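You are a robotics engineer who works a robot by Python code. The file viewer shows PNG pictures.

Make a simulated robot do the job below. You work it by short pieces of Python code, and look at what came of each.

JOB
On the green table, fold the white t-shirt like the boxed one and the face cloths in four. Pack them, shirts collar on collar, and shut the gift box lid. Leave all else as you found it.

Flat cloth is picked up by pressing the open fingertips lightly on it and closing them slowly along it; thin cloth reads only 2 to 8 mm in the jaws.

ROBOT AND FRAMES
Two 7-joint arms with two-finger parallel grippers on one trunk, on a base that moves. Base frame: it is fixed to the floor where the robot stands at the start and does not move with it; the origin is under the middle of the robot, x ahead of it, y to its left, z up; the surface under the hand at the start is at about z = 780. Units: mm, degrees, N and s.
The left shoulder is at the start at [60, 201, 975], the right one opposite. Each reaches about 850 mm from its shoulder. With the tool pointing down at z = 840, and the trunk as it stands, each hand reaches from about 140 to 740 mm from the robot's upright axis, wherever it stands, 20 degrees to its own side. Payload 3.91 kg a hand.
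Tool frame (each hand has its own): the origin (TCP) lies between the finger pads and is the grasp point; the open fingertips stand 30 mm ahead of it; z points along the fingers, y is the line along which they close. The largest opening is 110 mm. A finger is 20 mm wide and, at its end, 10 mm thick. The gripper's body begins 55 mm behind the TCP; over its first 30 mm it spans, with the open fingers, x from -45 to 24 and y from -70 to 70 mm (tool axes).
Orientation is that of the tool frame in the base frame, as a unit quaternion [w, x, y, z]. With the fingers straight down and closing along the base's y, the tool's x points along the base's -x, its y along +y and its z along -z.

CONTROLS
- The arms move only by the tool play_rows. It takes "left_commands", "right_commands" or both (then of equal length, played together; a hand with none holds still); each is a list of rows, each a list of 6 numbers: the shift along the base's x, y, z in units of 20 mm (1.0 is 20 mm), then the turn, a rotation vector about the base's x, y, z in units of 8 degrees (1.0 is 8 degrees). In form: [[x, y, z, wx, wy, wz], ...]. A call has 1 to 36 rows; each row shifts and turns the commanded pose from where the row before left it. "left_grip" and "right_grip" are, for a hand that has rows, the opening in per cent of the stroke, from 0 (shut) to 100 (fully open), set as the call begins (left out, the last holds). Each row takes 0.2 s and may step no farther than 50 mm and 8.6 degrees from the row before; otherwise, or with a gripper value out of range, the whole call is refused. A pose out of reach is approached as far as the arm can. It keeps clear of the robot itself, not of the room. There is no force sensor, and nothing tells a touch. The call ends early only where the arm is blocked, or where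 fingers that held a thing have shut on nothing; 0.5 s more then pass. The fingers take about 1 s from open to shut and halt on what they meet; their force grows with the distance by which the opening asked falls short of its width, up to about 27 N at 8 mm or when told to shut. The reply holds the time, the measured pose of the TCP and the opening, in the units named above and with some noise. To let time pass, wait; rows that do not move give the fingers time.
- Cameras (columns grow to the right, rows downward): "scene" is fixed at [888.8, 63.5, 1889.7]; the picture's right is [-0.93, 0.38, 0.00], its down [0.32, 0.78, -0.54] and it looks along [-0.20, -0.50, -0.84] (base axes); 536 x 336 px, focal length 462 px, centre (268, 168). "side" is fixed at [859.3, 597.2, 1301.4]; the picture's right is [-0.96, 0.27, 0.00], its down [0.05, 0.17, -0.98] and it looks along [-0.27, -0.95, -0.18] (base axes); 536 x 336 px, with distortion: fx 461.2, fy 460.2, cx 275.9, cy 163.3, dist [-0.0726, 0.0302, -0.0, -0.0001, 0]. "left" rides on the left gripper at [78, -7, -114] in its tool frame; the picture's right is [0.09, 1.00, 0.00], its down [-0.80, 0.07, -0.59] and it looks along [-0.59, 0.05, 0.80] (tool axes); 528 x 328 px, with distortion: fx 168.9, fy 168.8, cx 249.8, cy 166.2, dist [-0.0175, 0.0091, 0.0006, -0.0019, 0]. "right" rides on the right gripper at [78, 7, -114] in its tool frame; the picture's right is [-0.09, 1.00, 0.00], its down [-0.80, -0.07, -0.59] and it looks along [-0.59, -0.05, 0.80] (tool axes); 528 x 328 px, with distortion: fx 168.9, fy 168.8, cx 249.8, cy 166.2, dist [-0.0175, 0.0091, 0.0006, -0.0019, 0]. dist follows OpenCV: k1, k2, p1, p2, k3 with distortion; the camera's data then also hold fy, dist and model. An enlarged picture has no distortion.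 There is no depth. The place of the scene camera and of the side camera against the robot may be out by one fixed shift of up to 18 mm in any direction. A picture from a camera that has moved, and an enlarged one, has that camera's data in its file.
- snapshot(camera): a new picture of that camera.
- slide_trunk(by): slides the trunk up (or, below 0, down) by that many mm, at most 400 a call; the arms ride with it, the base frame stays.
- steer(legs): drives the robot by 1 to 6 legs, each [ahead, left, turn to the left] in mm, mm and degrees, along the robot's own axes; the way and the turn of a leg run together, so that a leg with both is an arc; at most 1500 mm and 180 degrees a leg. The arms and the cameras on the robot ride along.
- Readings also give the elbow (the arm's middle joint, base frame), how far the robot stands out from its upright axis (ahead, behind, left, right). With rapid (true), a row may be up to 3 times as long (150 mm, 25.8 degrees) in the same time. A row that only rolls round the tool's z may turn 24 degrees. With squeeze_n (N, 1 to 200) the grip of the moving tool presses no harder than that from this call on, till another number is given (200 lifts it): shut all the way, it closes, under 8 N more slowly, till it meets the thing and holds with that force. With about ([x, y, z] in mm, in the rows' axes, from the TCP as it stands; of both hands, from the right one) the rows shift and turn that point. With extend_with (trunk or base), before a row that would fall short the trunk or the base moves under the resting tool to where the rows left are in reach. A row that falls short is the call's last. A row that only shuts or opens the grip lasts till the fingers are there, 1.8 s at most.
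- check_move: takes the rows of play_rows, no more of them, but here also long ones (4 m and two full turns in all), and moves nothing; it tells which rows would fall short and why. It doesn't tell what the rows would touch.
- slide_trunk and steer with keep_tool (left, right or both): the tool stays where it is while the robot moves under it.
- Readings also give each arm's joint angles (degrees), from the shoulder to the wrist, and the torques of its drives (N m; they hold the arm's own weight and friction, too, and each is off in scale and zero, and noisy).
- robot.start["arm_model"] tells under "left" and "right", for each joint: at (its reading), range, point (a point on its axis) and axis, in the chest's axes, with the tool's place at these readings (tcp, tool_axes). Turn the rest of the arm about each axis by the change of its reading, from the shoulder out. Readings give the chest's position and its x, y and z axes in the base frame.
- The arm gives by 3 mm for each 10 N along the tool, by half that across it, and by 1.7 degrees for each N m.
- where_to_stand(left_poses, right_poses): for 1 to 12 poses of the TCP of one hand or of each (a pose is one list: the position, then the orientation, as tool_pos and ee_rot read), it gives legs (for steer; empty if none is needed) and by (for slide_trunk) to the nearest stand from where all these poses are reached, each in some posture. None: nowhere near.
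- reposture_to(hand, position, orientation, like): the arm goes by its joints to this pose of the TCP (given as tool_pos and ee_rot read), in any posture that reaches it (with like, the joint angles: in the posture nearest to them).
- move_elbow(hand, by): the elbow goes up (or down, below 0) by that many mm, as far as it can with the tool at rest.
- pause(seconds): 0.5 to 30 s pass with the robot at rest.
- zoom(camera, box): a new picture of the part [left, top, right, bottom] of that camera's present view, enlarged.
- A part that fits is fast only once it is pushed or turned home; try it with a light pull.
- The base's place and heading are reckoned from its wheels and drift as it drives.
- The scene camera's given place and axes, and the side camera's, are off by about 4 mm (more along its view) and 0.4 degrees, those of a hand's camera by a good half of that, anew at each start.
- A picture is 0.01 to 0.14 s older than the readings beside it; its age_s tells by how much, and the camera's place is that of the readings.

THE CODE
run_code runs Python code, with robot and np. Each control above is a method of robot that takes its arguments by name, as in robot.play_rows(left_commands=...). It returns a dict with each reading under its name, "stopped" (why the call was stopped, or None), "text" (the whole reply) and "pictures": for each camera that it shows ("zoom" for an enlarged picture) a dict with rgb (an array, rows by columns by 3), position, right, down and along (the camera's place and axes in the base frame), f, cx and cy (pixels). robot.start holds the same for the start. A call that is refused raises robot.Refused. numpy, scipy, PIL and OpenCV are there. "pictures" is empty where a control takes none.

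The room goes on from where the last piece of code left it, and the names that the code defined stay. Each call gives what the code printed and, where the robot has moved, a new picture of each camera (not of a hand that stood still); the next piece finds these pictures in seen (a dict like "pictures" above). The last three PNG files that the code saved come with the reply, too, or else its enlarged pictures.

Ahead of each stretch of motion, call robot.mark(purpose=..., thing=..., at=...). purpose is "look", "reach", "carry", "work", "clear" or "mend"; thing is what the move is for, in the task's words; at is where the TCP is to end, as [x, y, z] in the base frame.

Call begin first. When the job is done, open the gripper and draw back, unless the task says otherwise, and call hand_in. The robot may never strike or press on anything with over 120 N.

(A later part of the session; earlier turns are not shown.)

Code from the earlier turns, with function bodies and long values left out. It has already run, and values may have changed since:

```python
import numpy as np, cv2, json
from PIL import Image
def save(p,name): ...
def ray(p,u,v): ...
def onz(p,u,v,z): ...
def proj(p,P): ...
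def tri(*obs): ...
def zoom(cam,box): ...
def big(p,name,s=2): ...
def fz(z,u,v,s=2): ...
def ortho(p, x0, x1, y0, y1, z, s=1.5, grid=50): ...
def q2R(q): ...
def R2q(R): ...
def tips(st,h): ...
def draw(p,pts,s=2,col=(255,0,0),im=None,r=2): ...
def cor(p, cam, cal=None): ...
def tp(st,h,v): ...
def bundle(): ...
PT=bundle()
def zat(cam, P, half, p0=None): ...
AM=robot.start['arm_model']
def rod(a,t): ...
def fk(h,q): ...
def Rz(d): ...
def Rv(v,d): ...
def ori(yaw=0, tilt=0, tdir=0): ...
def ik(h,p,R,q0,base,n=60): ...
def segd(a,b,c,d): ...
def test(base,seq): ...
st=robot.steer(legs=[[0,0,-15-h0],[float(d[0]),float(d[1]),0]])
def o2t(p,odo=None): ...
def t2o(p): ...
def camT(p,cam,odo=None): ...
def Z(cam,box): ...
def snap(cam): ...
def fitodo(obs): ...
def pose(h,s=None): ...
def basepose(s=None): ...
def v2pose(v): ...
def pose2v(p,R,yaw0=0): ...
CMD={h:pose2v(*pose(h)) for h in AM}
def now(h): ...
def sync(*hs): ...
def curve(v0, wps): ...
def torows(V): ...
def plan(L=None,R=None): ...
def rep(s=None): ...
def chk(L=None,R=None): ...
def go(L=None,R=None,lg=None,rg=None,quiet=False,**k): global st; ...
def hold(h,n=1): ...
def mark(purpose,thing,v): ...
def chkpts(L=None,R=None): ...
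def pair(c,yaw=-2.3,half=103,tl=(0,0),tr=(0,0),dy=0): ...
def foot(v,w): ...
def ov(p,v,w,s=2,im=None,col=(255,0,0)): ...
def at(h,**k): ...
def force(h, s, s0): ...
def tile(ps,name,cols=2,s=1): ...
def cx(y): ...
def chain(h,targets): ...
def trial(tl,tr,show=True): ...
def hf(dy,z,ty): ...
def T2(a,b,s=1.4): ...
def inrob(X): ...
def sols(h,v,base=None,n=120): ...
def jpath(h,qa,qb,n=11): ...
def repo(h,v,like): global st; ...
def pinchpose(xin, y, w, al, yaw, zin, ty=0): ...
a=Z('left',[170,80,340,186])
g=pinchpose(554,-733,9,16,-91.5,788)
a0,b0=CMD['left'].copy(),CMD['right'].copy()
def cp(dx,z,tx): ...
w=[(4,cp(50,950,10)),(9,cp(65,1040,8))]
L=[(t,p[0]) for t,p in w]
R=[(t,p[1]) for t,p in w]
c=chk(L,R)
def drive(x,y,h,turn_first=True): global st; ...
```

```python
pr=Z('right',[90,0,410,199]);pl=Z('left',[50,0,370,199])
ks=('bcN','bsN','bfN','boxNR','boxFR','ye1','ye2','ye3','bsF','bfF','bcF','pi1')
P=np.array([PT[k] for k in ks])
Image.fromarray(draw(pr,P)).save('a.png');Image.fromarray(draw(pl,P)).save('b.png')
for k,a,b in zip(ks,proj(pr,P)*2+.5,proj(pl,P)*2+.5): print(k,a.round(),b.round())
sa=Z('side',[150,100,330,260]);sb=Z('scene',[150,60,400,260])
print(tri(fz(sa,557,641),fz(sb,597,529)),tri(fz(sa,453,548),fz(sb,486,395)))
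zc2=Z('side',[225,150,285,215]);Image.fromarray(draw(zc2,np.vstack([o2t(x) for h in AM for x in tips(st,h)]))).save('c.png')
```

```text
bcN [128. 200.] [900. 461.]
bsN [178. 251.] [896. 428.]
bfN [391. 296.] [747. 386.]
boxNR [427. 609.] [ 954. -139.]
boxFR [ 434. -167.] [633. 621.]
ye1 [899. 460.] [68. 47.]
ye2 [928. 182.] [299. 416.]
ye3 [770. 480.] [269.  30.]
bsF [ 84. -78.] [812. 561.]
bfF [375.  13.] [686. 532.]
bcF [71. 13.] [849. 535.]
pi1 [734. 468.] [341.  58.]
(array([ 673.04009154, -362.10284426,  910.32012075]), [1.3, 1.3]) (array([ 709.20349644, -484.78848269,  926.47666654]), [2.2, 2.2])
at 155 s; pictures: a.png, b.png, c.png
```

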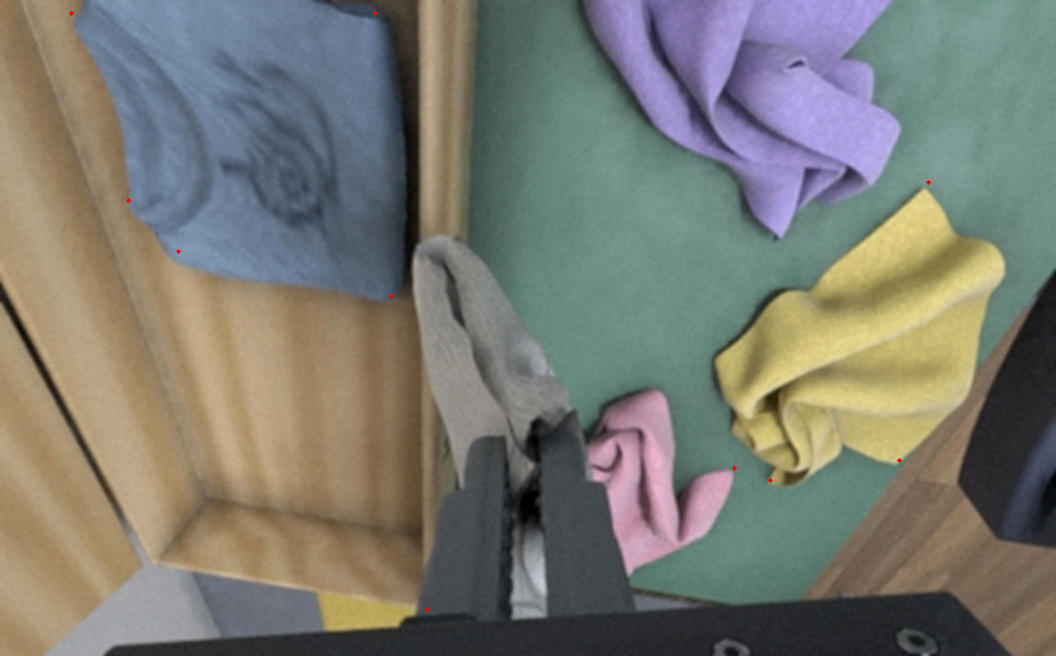

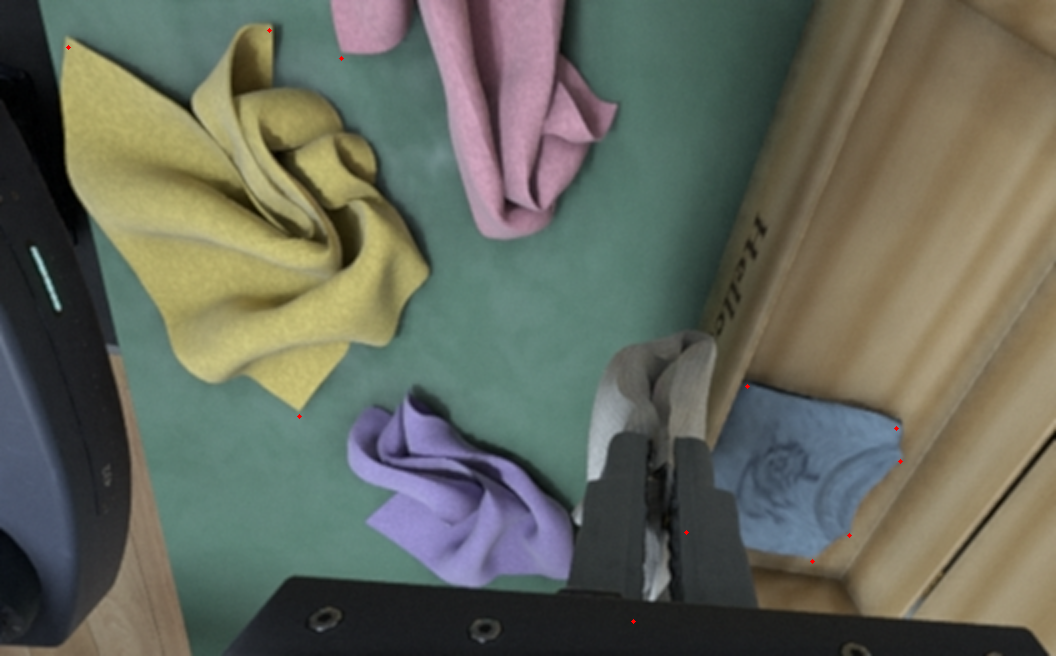

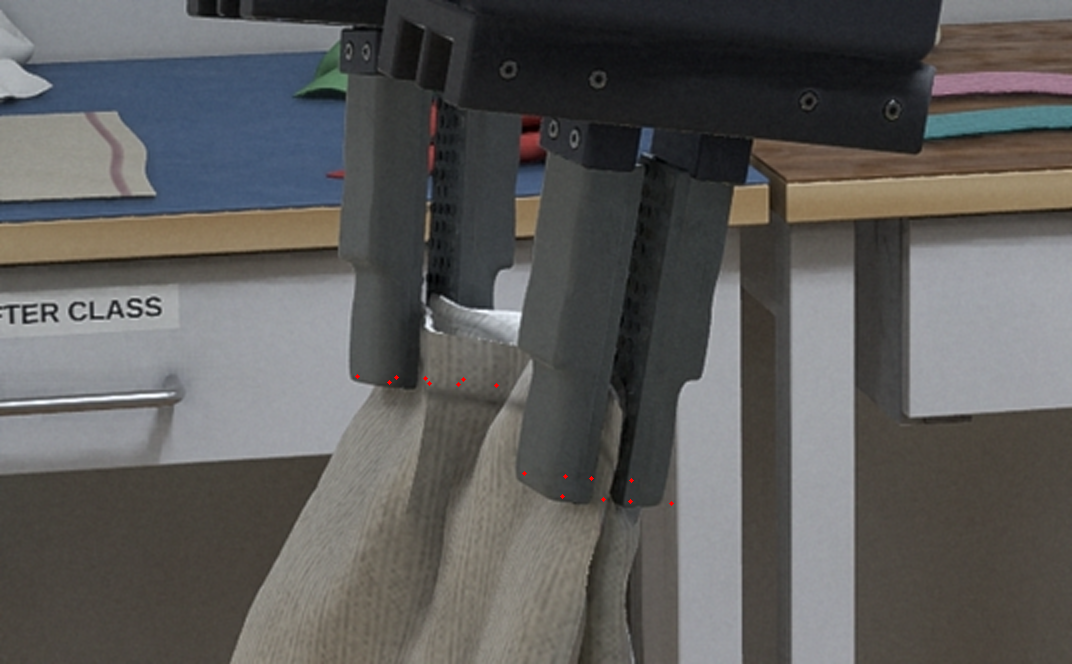

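```python
ob=[(PT[k],'right')+fz(pr,u,v) for k,u,v in[('bcN',129,203),('bcF',74,17),('ye1',897,463),('ye2',925,189),('pi1',733,472),('bsN',180,254)]]
ob+=[(PT[k],'left')+fz(pl,u,v) for k,u,v in[('ye1',66,37),('ye2',301,411),('ye3',273,24),('bcN',902,458),('bcF',851,533),('bsF',815,557)]]
ODO=fitodo(ob);sync();print(np.round(basepose(),1),CMD)
def bx(x,y,z,tx,yaw=-3.6):
    e=Rz(yaw)@np.array([0,52.3,0]);return [x+e[0],y+e[1],z,yaw-88,tx+1,-2],[x-e[0],y-e[1],z,yaw+92,tx-1,7]
w=[(6,bx(700,-466,1036,4,0)),(10,bx(728,-478,990,1)),(13,bx(733,-479,950,0))]
L=[(t,p[0]) for t,p in w];R=[(t,p[1]) for t,p in w]
V=plan(L,R);more=[bx(775,-482,922,3),bx(835,-485,885,8),bx(875,-487,845,12),bx(890,-488,824,15),bx(912,-489,850,22)]
chkpts(list(V['left'][1:])+[m[0] for m in more],list(V['right'][1:])+[m[1] for m in more])
c=chk(L,R)
if 'every row' in c['text']:
    mark('carry','white t-shirt',np.array(more[3][0]))
    go(L,R)
    big(Z('side',[110,190,270,320]),'a.png');big(Z('scene',[150,130,300,270]),'b.png')
    tile([Z('left',[150,30,420,200]),Z('right',[90,30,360,200])],'c.png',s=1.4)
```

```text
[-10.87   3.36   0.7 ] [-0.1  0.6 -0.5  1.  -0.7  0.1 -0.2 -0.2 -0.5 -0.5 -0.6  0.6  0.2 -0.
 -1.1  0.4 -1.1 -0.2  0.   0.1 -0.8 -0.6 -1.4  2.1]
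[ 1.448e+02 -5.168e+02 -1.000e-01  9.744e+02] {'left': array([ 6.34654742e+02, -3.68150815e+02,  1.03967737e+03, -7.91162248e+01,
        1.02202447e+01,  5.47453330e-01]), 'right': array([ 650.52165264, -471.53229641, 1041.11266411,  100.55956286,
          5.89820908,    8.81649689])}
every row is in reach
left_commands 13 max step 17.0 2.1
right_commands 13 max step 16.2 1.8
every row is in reach
l tip [736.6, -427.1, 949.8, -91.4, 1.2, -2.0] off [0.3, -0.3, -0.2] w 6.5 q [-3, 49, 32, 57, -41, 88, -60] tq [-6.59, -19.1, 3.46, -4.93]
r tip [729.3, -531.8, 949.5, 88.2, -0.6, 7.3] off [-0.4, -0.6, -0.5] w 7.5 q [-5, 58, 47, 52, -48, 92, -48] tq [-8.93, -19.97, 4.42, -4.01]
t 157.7 chest z 974.4 stopped None
at 158 s; pictures: scene, right, left, side, a.png, b.png, c.png
```

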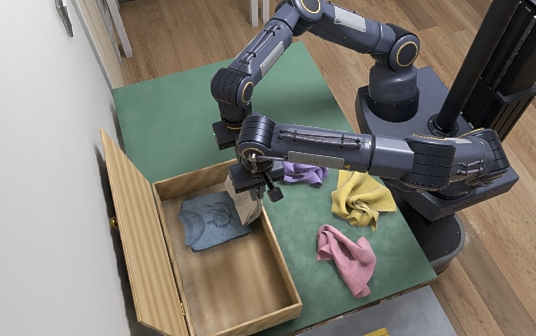

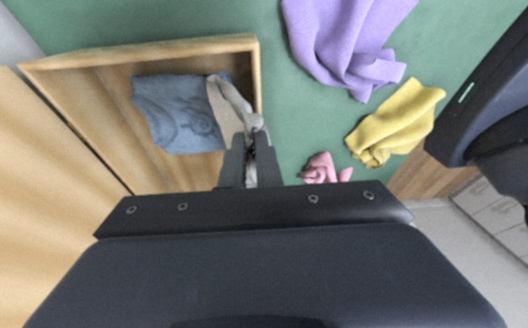

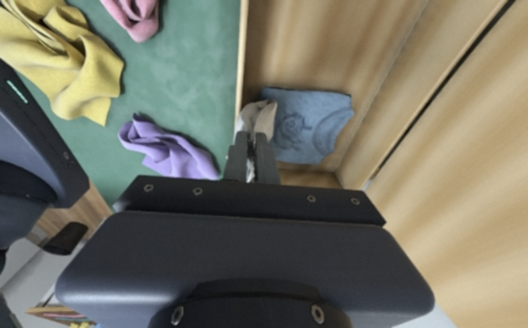

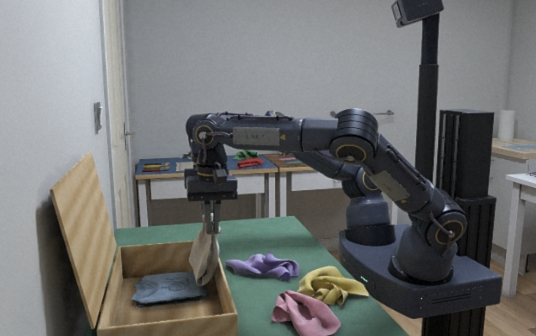

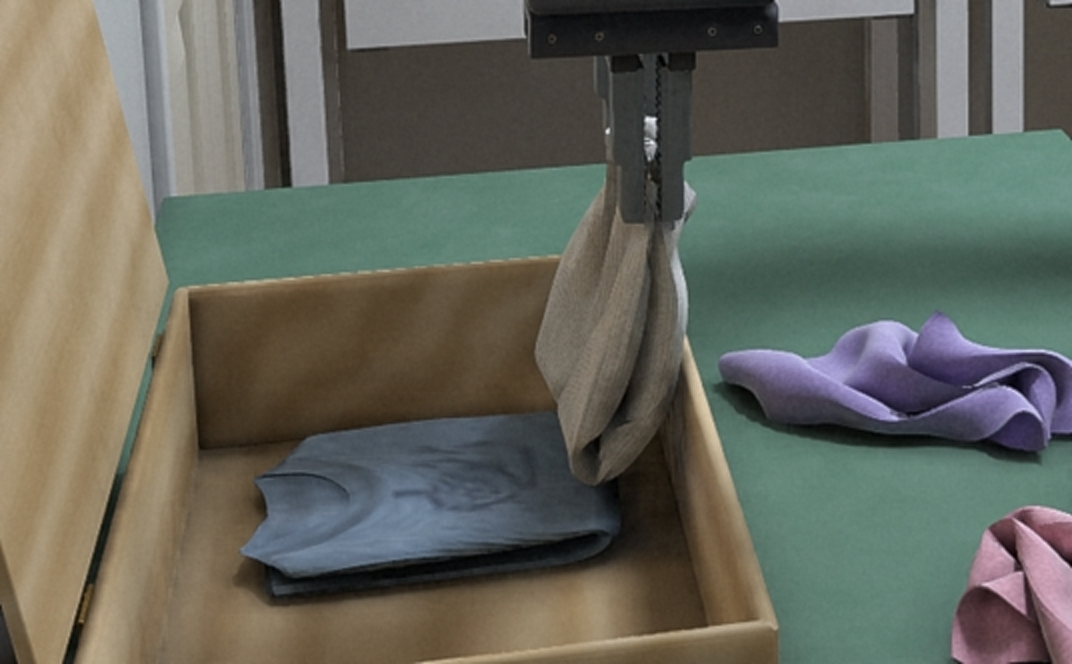

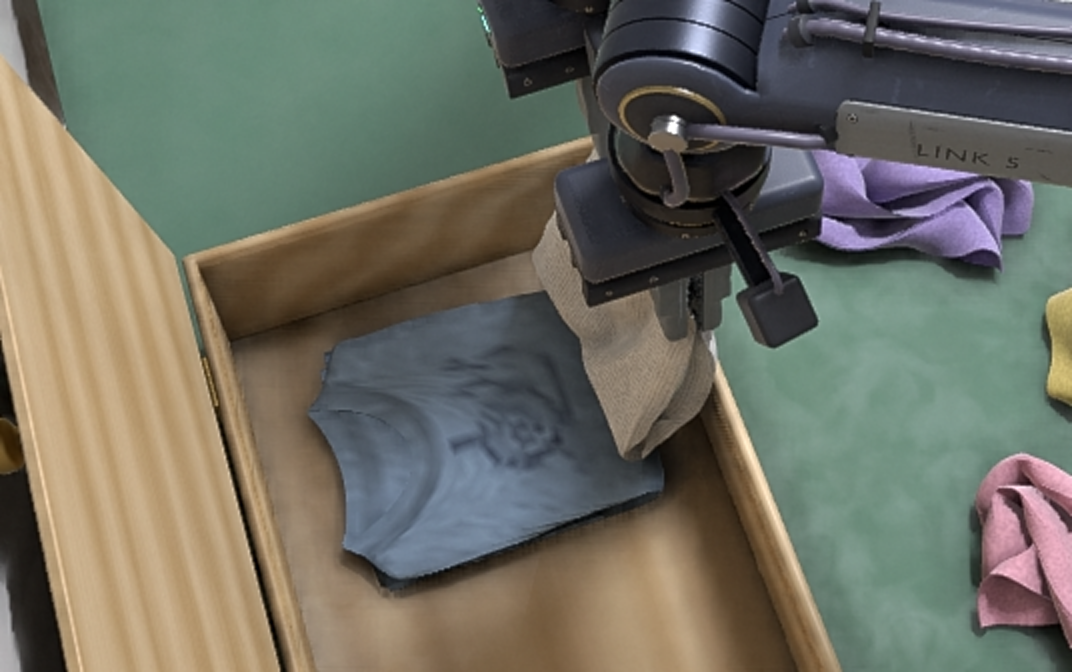

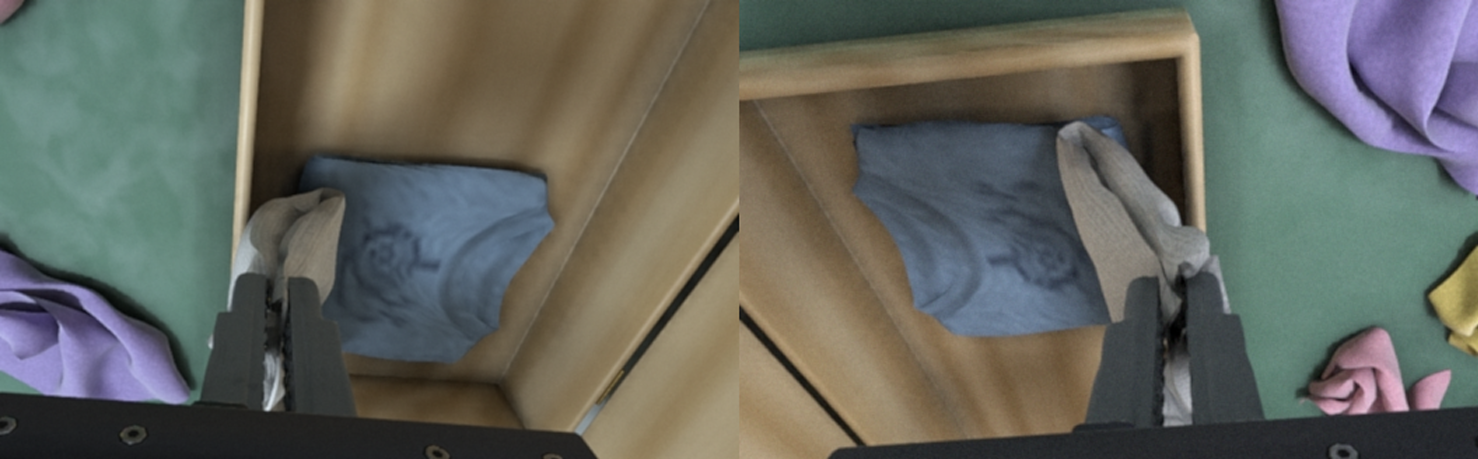

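```python
w=[(2,bx(738,-480,930,0)),(5,bx(788,-482,924,3)),(9,bx(843,-485,898,8)),(13,bx(878,-487,856,12)),(16,bx(888,-488,826,14))]
L=[(t,p[0]) for t,p in w];R=[(t,p[1]) for t,p in w]
c=chk(L,R)
if 'every row' in c['text']:
    go(L,R)
    big(Z('side',[110,230,250,320]),'a.png');big(Z('scene',[160,160,280,270]),'b.png')
    tile([Z('left',[80,50,350,220]),Z('right',[160,50,430,220])],'c.png',s=1.4)
```

```text
left_commands 16 max step 19.2 1.3
right_commands 16 max step 19.2 1.3
every row is in reach
l tip [891.8, -437.1, 826.9, -91.7, 15.1, -2.2] off [0.5, -1.3, 0.9] w 6.5 q [-7, 76, 26, 24, -47, 73, -72] tq [-7.18, -21.53, 1.15, -4.67]
r tip [884.9, -540.8, 826.9, 88.6, 13.4, 7.2] off [0.2, -0.6, 0.9] w 7.5 q [-11, 83, 38, 14, -54, 78, -69] tq [-9.85, -22.36, 1.64, -3.25]
t 161.7 chest z 974.5 stopped None
at 162 s; pictures: scene, right, left, side, a.png, b.png, c.png
```

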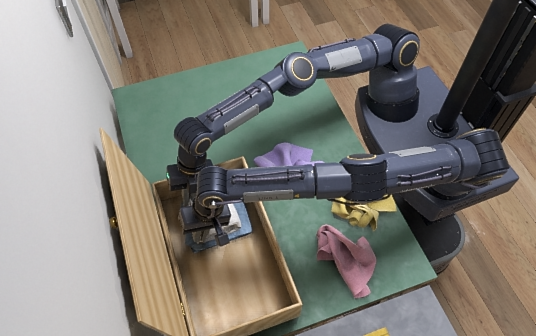

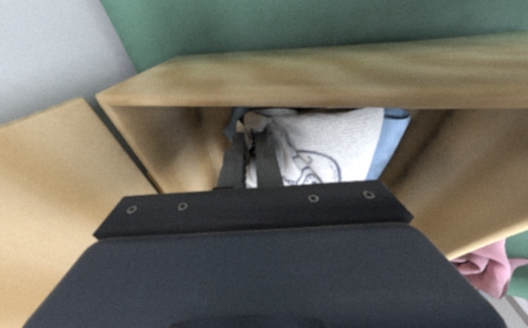

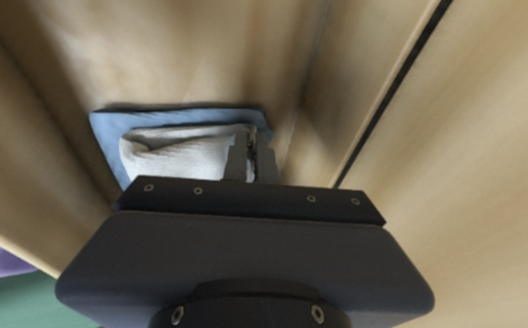

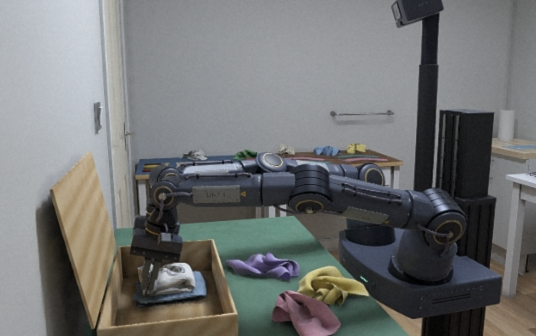

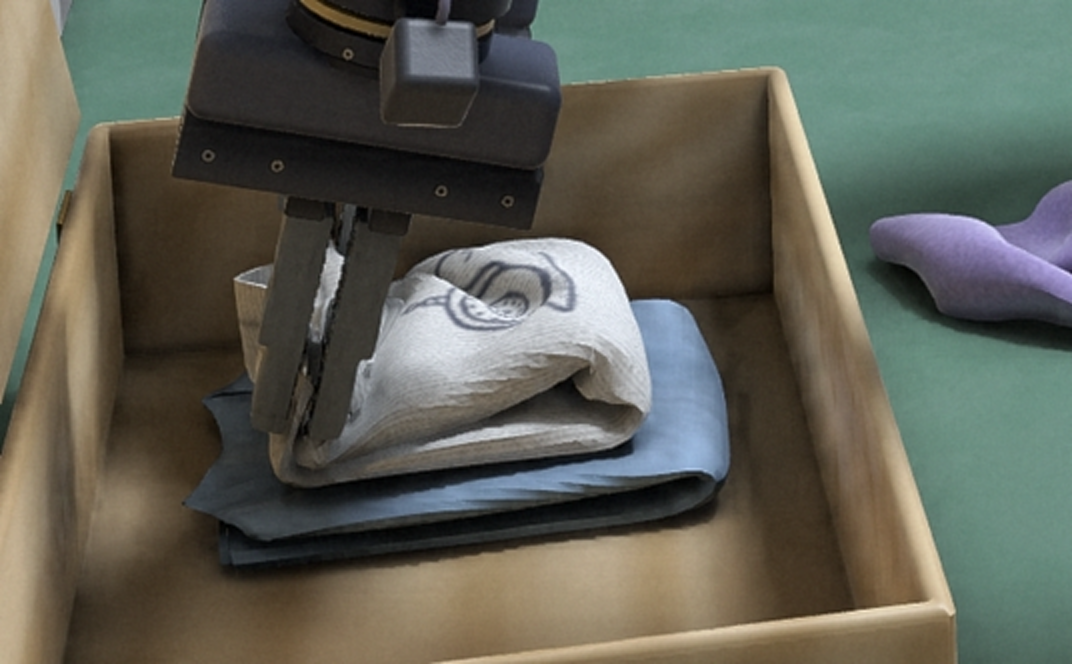

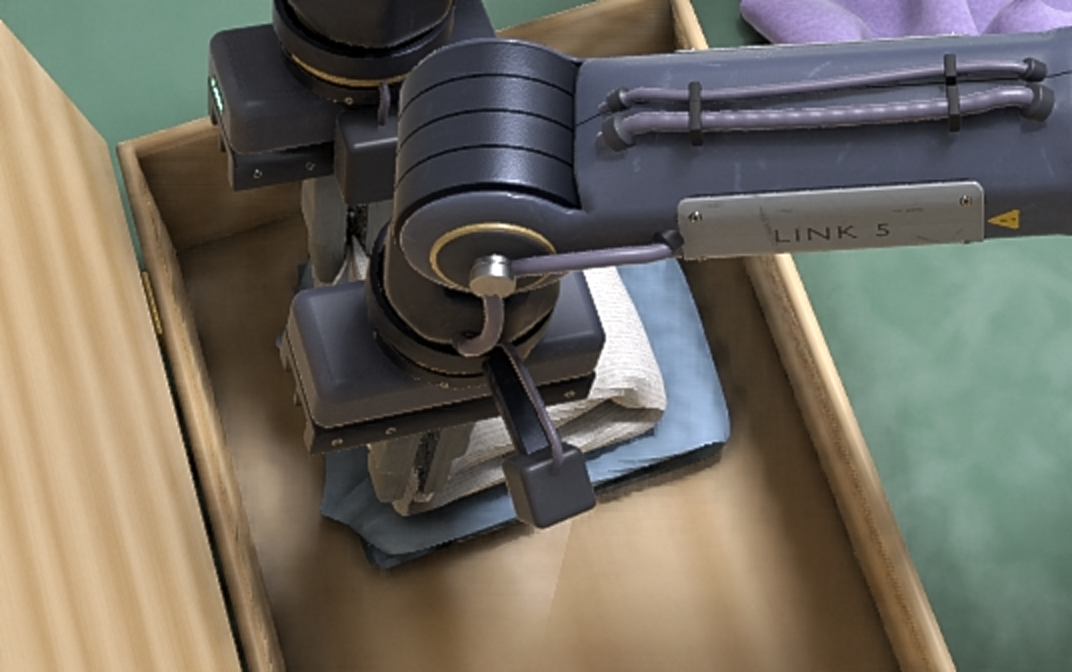

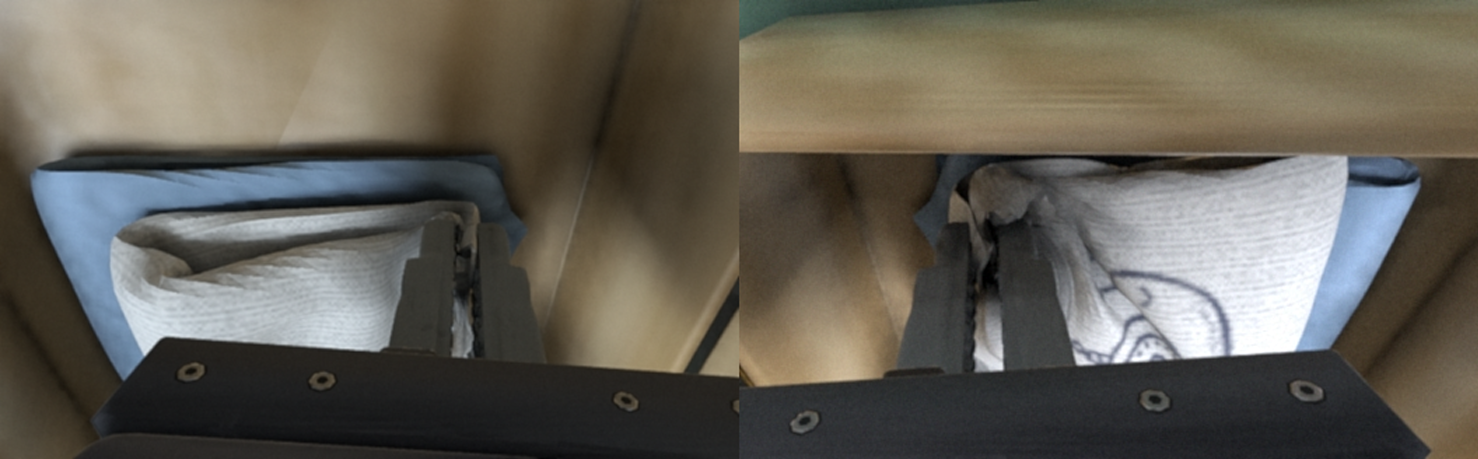

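```python
p=bx(882,-482,820,13)
go([(3,p[0])],[(3,p[1])],quiet=True)
w=[(3,bx(884,-482,822,13)),(7,bx(908,-483,838,20)),(12,bx(890,-483,925,22))]
L=[(t,p[0]) for t,p in w];R=[(t,p[1]) for t,p in w]
c=chk(L,R)
if 'every row' in c['text']:
    mark('clear','white t-shirt',np.array(L[-1][1]))
    go(L,R,lg=30,rg=30)
    big(Z('side',[110,230,250,320]),'a.png');big(Z('scene',[160,160,280,270]),'b.png')
    tile([Z('left',[80,30,350,200]),Z('right',[160,30,430,200])],'c.png',s=1.4)
```

```text
left_commands 12 max step 23.5 2.4
right_commands 12 max step 23.5 2.4
every row is in reach
l tip [893.4, -431.1, 925.1, -91.4, 22.7, -2.0] off [0.1, -0.3, 0.1] w 30.3 q [-7, 65, 28, 32, -51, 72, -68] tq [-7.85, -21.73, 2.11, -5.25]
r tip [886.5, -535.4, 924.9, 88.2, 20.8, 6.8] off [-0.3, -0.3, -0.1] w 29.6 q [-13, 72, 38, 22, -56, 77, -64] tq [-9.21, -23.62, 2.37, -3.65]
t 167.0 chest z 974.4 stopped None
at 167 s; pictures: scene, right, left, side, a.png, b.png, c.png
```

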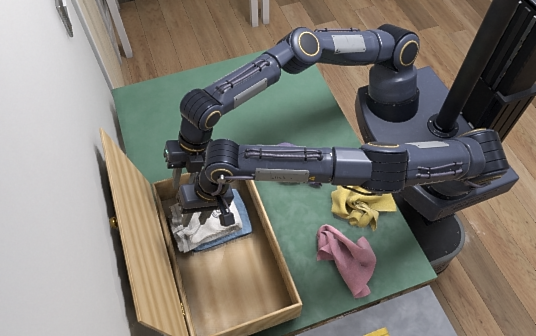

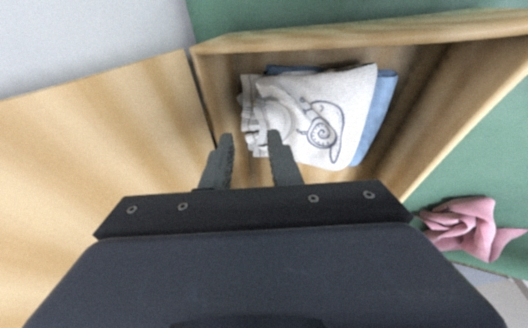

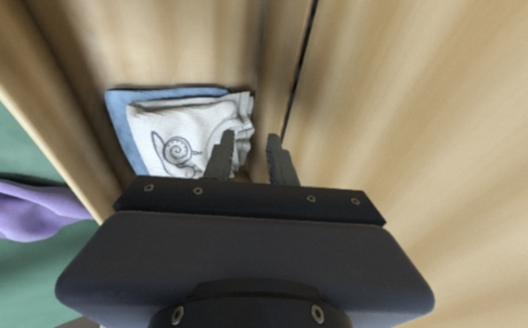

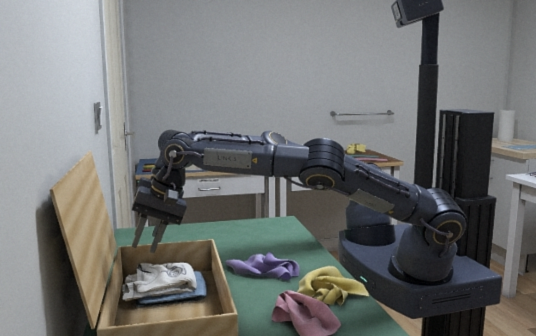

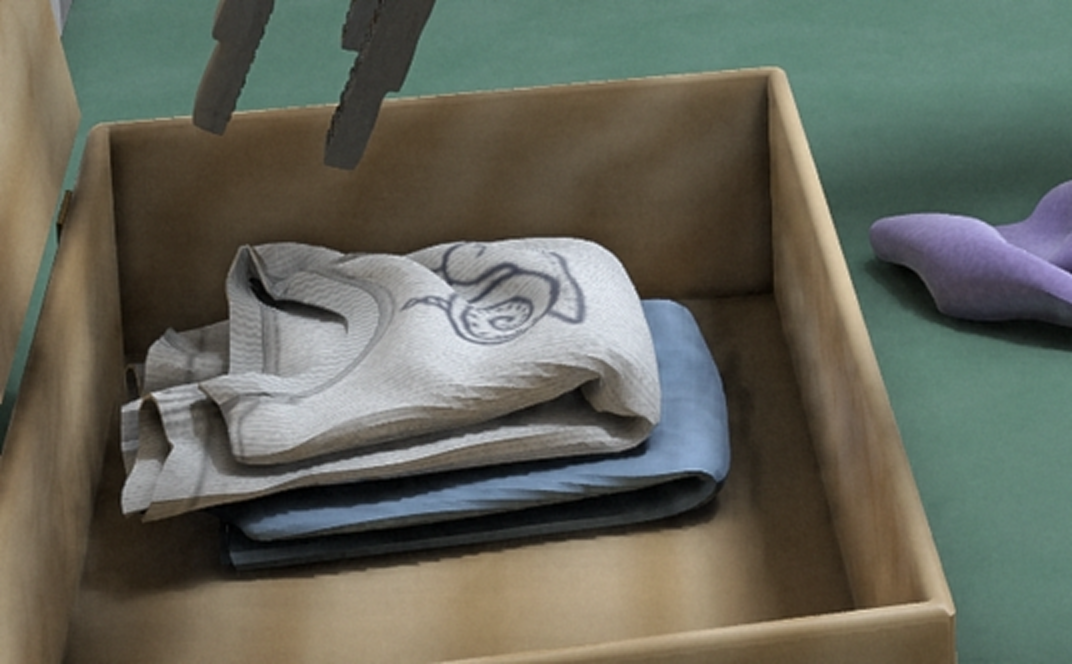

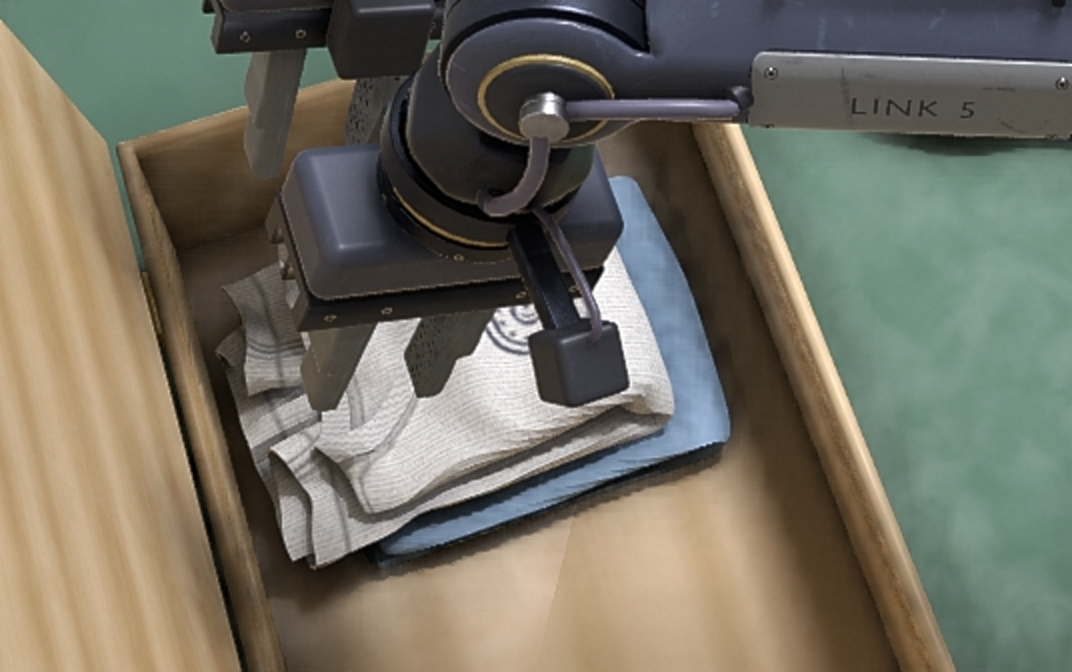

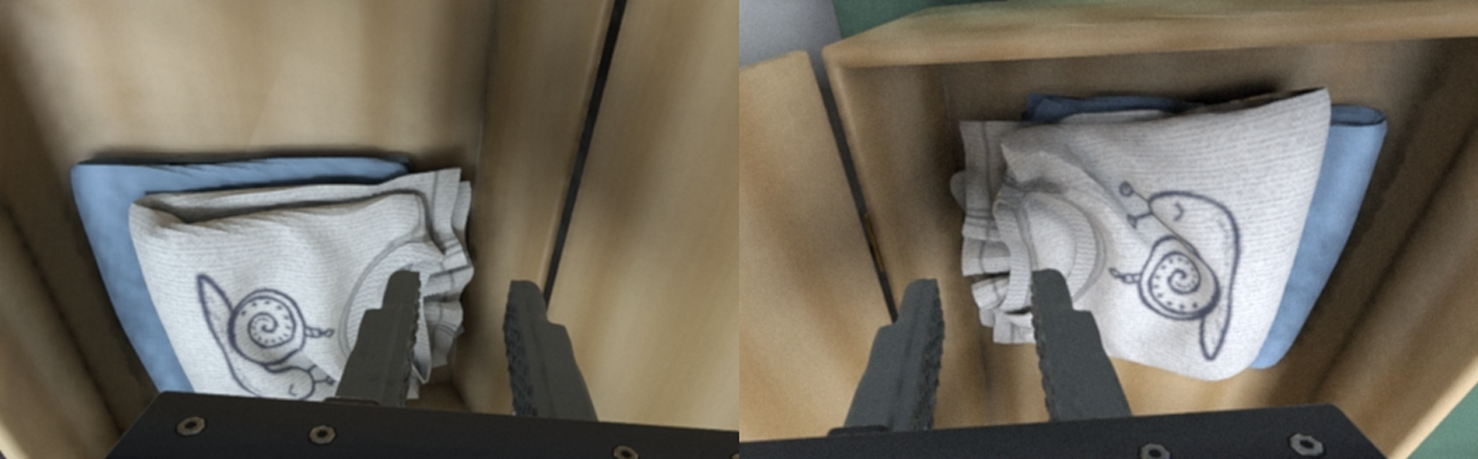

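```python
pl=Z('left',[110,70,270,185]);pr=Z('right',[220,50,400,180]);sa=Z('side',[110,245,215,310])
big(pl,'a.png');big(pr,'b.png');big(sa,'c.png')
```

```text
at 167 s; pictures: a.png, b.png, c.png
```

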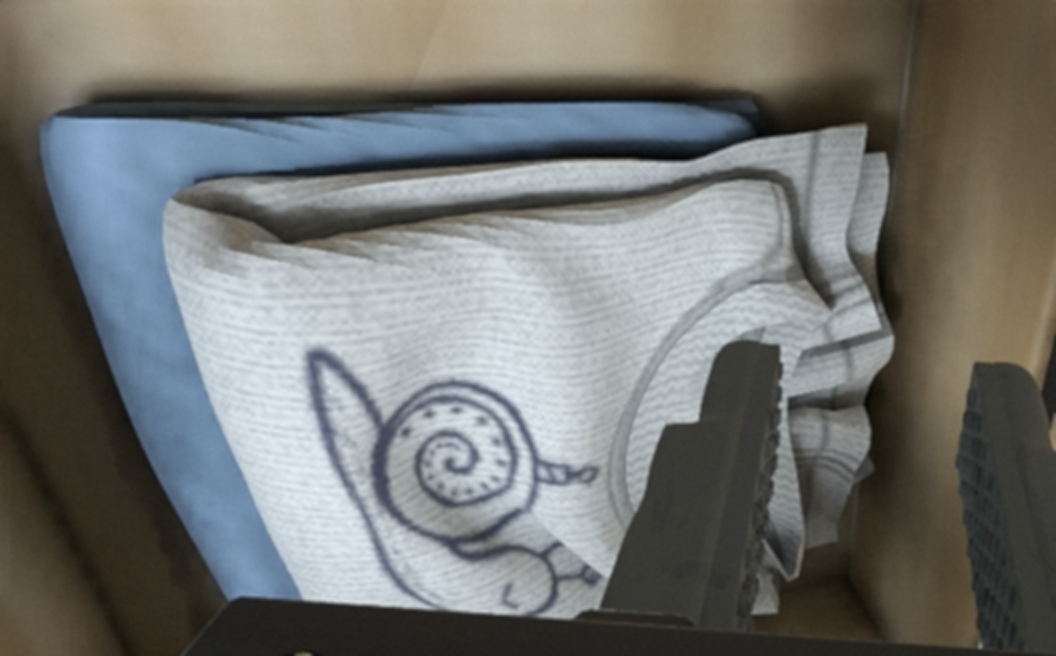

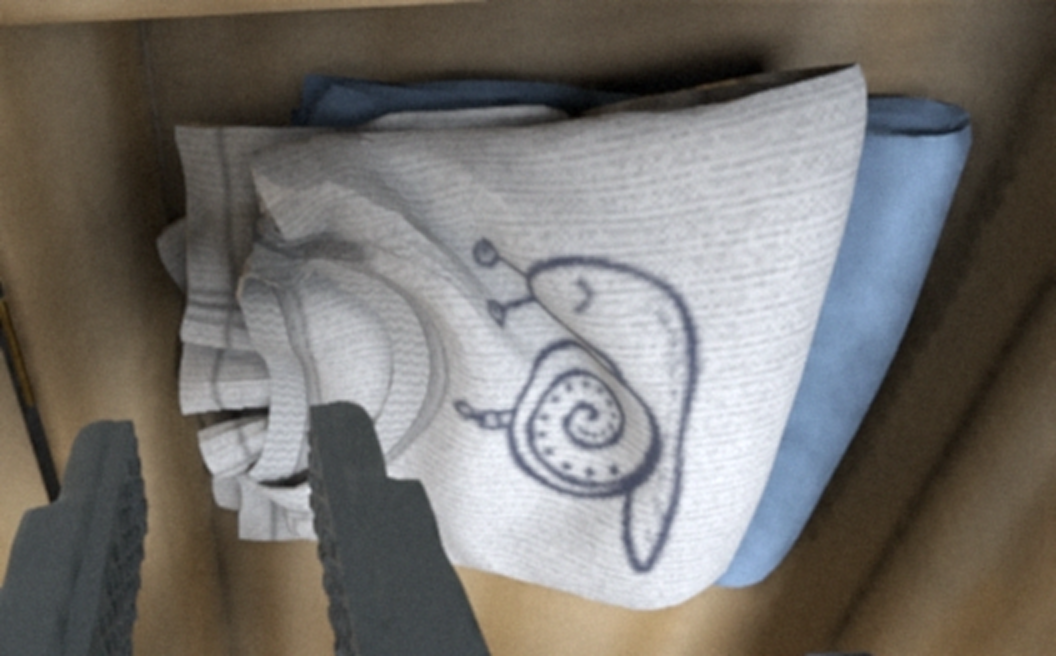

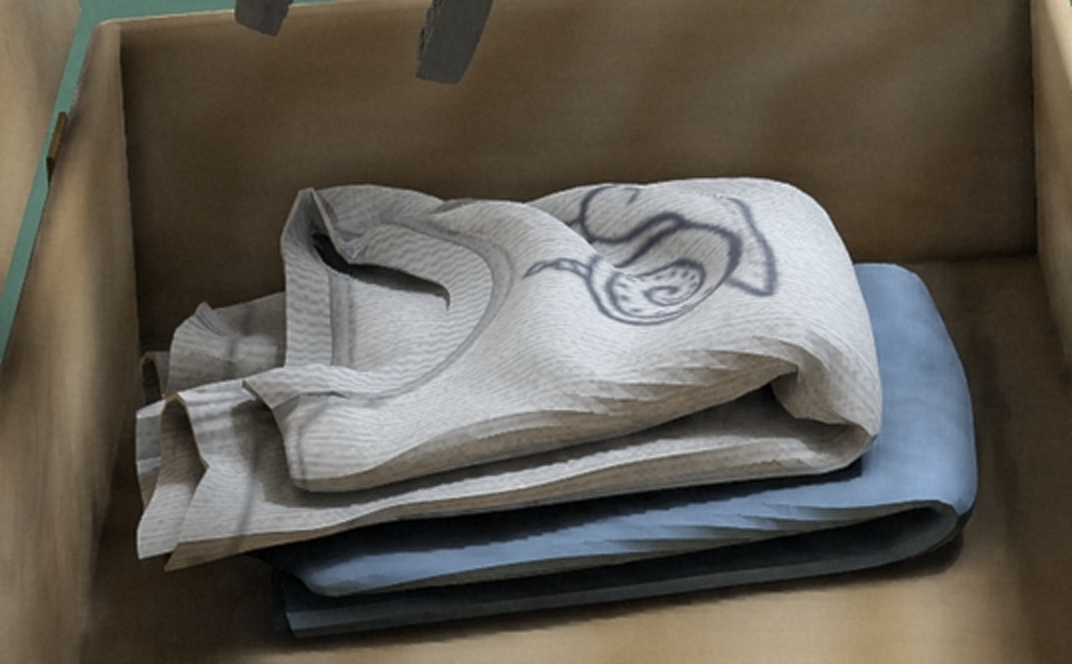

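```python
def T(n,**k):
    X,e=tri(*[fz(globals()[p],*uv) for p,uv in k.items()]);print(n,X.round().tolist(),e);return X
T('hem L front',pl=(866,124),sa=(166,570),pr=(239,538));T('hem L back',pl=(887,153),sa=(139,558))
T('collar L tip',pl=(831,312),sa=(244,384),pr=(250,478));T('collar R',pl=(790,578),sa=(306,189),pr=(243,279))
T('shoulder L',pl=(778,183),sa=(303,487));T('fold L',pl=(168,200),sa=(874,432));T('hem R',pr=(175,127),pl=(778,612))
T('snail tail',pl=(313,353),pr=(643,568),sa=(772,293));T('snail spiral',pl=(460,463),pr=(585,415),sa=(665,297));T('neck',pl=(590,472),pr=(461,407),sa=(530,271));T('antenna',pl=(590,576),pr=(498,311))
print('fold R',onz(*fz(pr,860,66),822).round(),'shoulder R',onz(*fz(pr,252,155),835).round(),onz(*fz(pr,252,155),820).round())
```

```text
hem L front [939.0, -415.0, 809.0] [3.0, 2.6, 2.5]
hem L back [947.0, -427.0, 805.0] [0.3, 0.3]
collar L tip [923.0, -459.0, 830.0] [0.8, 0.8, 0.9]
collar R [908.0, -535.0, 847.0] [1.5, 1.0, 0.9]
shoulder L [911.0, -429.0, 816.0] [1.0, 1.0]
fold L [780.0, -427.0, 814.0] [0.1, 0.1]
hem R [918.0, -566.0, 833.0] [8.9, 8.9]
snail tail [802.0, -450.0, 842.0] [0.6, 0.4, 0.6]
snail spiral [824.0, -490.0, 828.0] [1.5, 1.1, 1.4]
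neck [855.0, -494.0, 836.0] [0.8, 0.6, 1.0]
antenna [849.0, -525.0, 842.0] [1.8, 1.8]
fold R [ 785. -567.  822.] shoulder R [ 908. -559.  835.] [ 913. -555.  820.]
at 167 s; pictures: none, as the robot has not moved
```

```python
gR=np.array([798,-497,811,88,6,0.])
L=[(8,[875,-395,945,-91.6,18,-6])];R=[(5,[815,-503,905,88,11,3]),(8,[799,-497,855,88,7,0]),(13,gR)]
c=chk(L,R)
if 'every row' in c['text']:
    s0=st
    mark('mend','white t-shirt',gR)
    go(L,R,rg=44)
    a=Z('side',[110,245,215,310]);b=Z('right',[130,60,370,209])
    go(None,hold('right',6),rg=0,squeeze_n=7.8)
    tile([a,b,Z('side',[110,245,215,310]),Z('right',[130,60,370,209])],'a.png',s=1.4)
```

```text
left_commands 13 max step 7.4 1.0
right_commands 13 max step 20.7 2.5
every row is in reach
l tip [875.0, -395.2, 945.0, -91.4, 18.1, -5.9] off [-0.0, -0.2, 0.0] w 30.3 q [-3, 62, 31, 32, -46, 78, -74] tq [-7.79, -20.96, 2.28, -5.25]
r tip [796.8, -496.9, 813.2, 88.1, 6.4, 0.2] off [-1.2, 0.1, 2.2] w 43.5 q [-12, 74, 35, 41, -56, 79, -49] tq [-8.04, -19.54, 2.71, -2.6]
t 169.9 chest z 974.3 stopped None
l tip [875.1, -395.2, 944.8, -91.4, 18.1, -5.9] off [0.1, -0.2, -0.2] w 30.3 q [-3, 62, 31, 32, -46, 78, -74] tq [-7.81, -21.39, 2.32, -4.97]
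r tip [798.6, -497.4, 814.1, 87.7, 6.6, -0.1] off [0.6, -0.4, 3.1] w 14.3 q [-12, 74, 35, 41, -56, 78, -49] tq [-7.6, -16.88, 2.28, -2.06]
t 174.1 chest z 974.2 stopped None
at 174 s; pictures: scene, right, left, side, a.png
```

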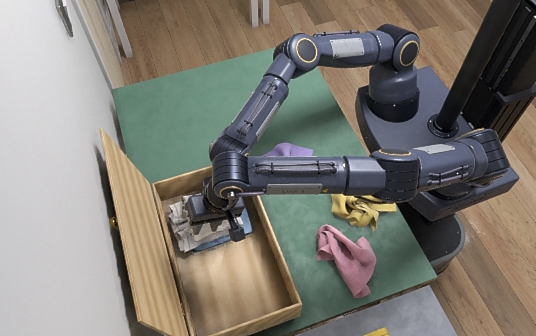

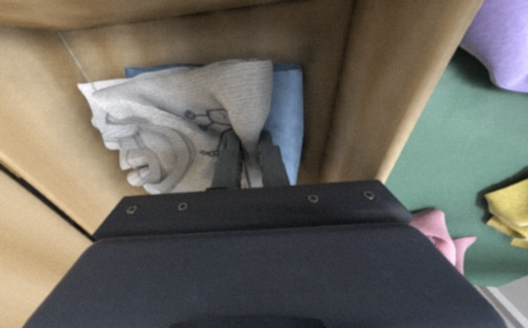

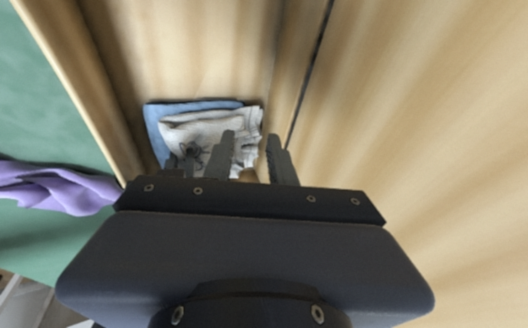

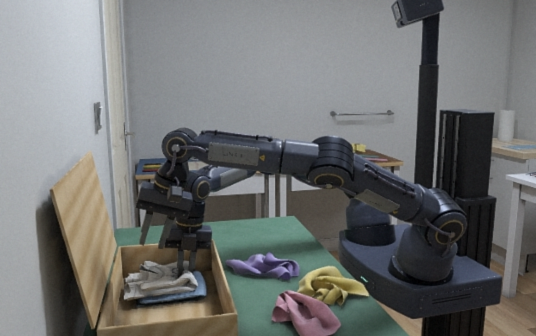

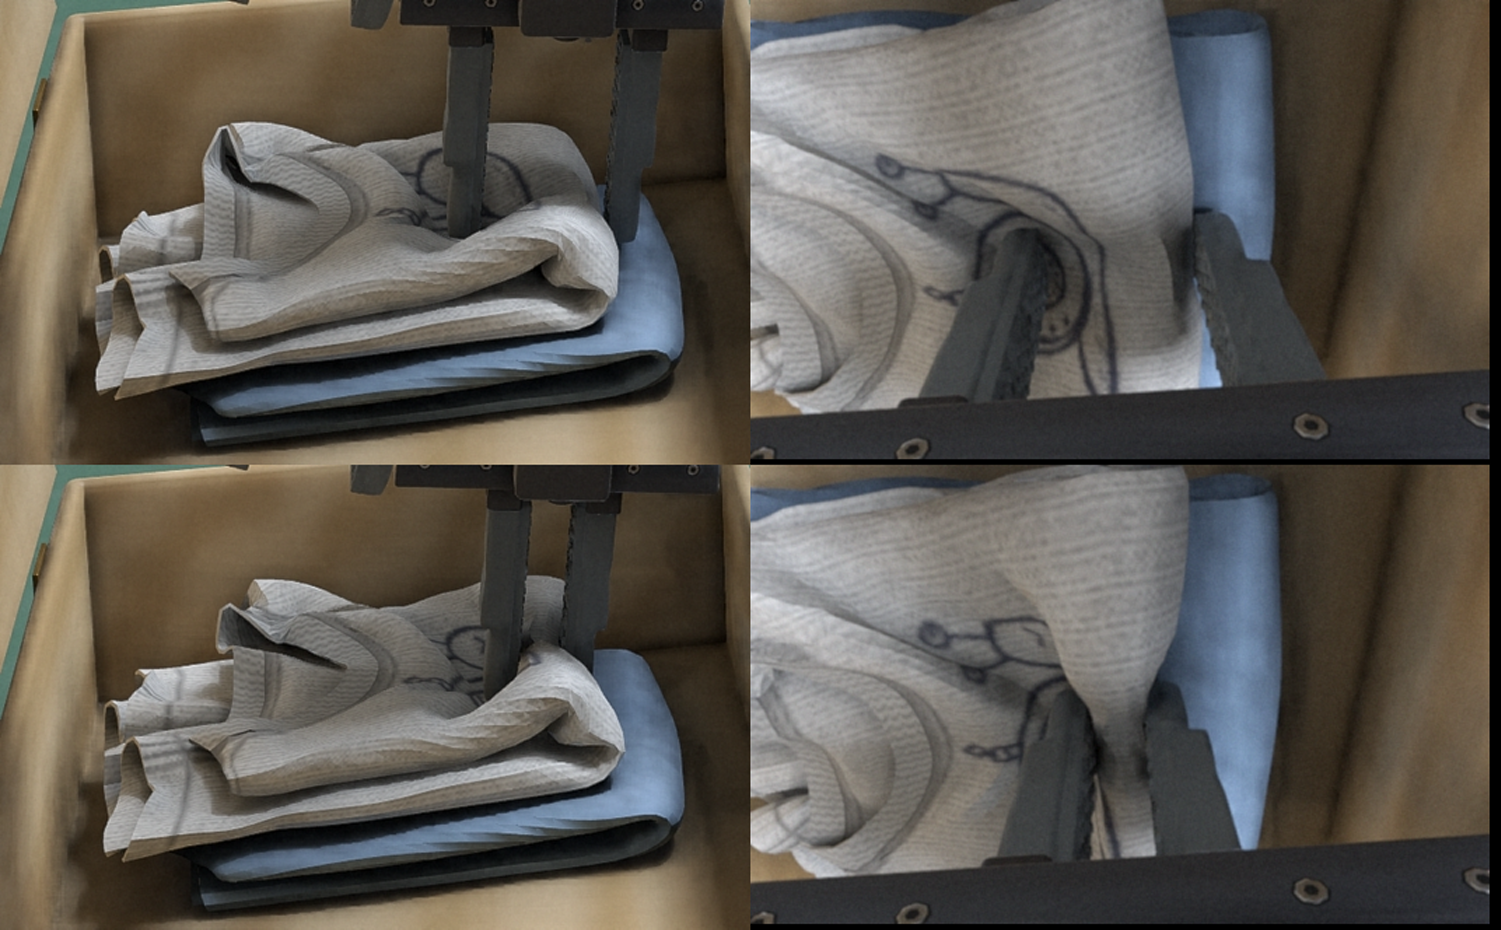

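```python
R=[(2,at('right',dz=10,dx=-2)),(6,at('right',dz=11,dx=-27,dy=13,dyaw=-3))]
mark('mend','white t-shirt',R[-1][1])
go(None,R,rg=0,squeeze_n=15)
sa=Z('side',[110,245,215,310]);pr=Z('right',[40,40,330,220]);pl=Z('left',[110,70,290,185])
big(pl,'a.png');big(pr,'b.png');big(sa,'c.png')
```

```text
l tip [875.3, -395.1, 944.8, -91.4, 18.1, -5.9] off [0.3, -0.1, -0.2] w 30.3 q [-3, 62, 31, 32, -46, 78, -74] tq [-7.84, -21.34, 2.32, -5.06]
r tip [771.1, -483.9, 821.6, 84.9, 5.9, 0.2] off [0.1, 0.1, -0.4] w 8.2 q [-11, 71, 37, 49, -57, 78, -41] tq [-9.62, -21.55, 4.25, -3.43]
t 176.7 chest z 974.2 stopped None
at 177 s; pictures: scene, right, side, a.png, b.png, c.png
```

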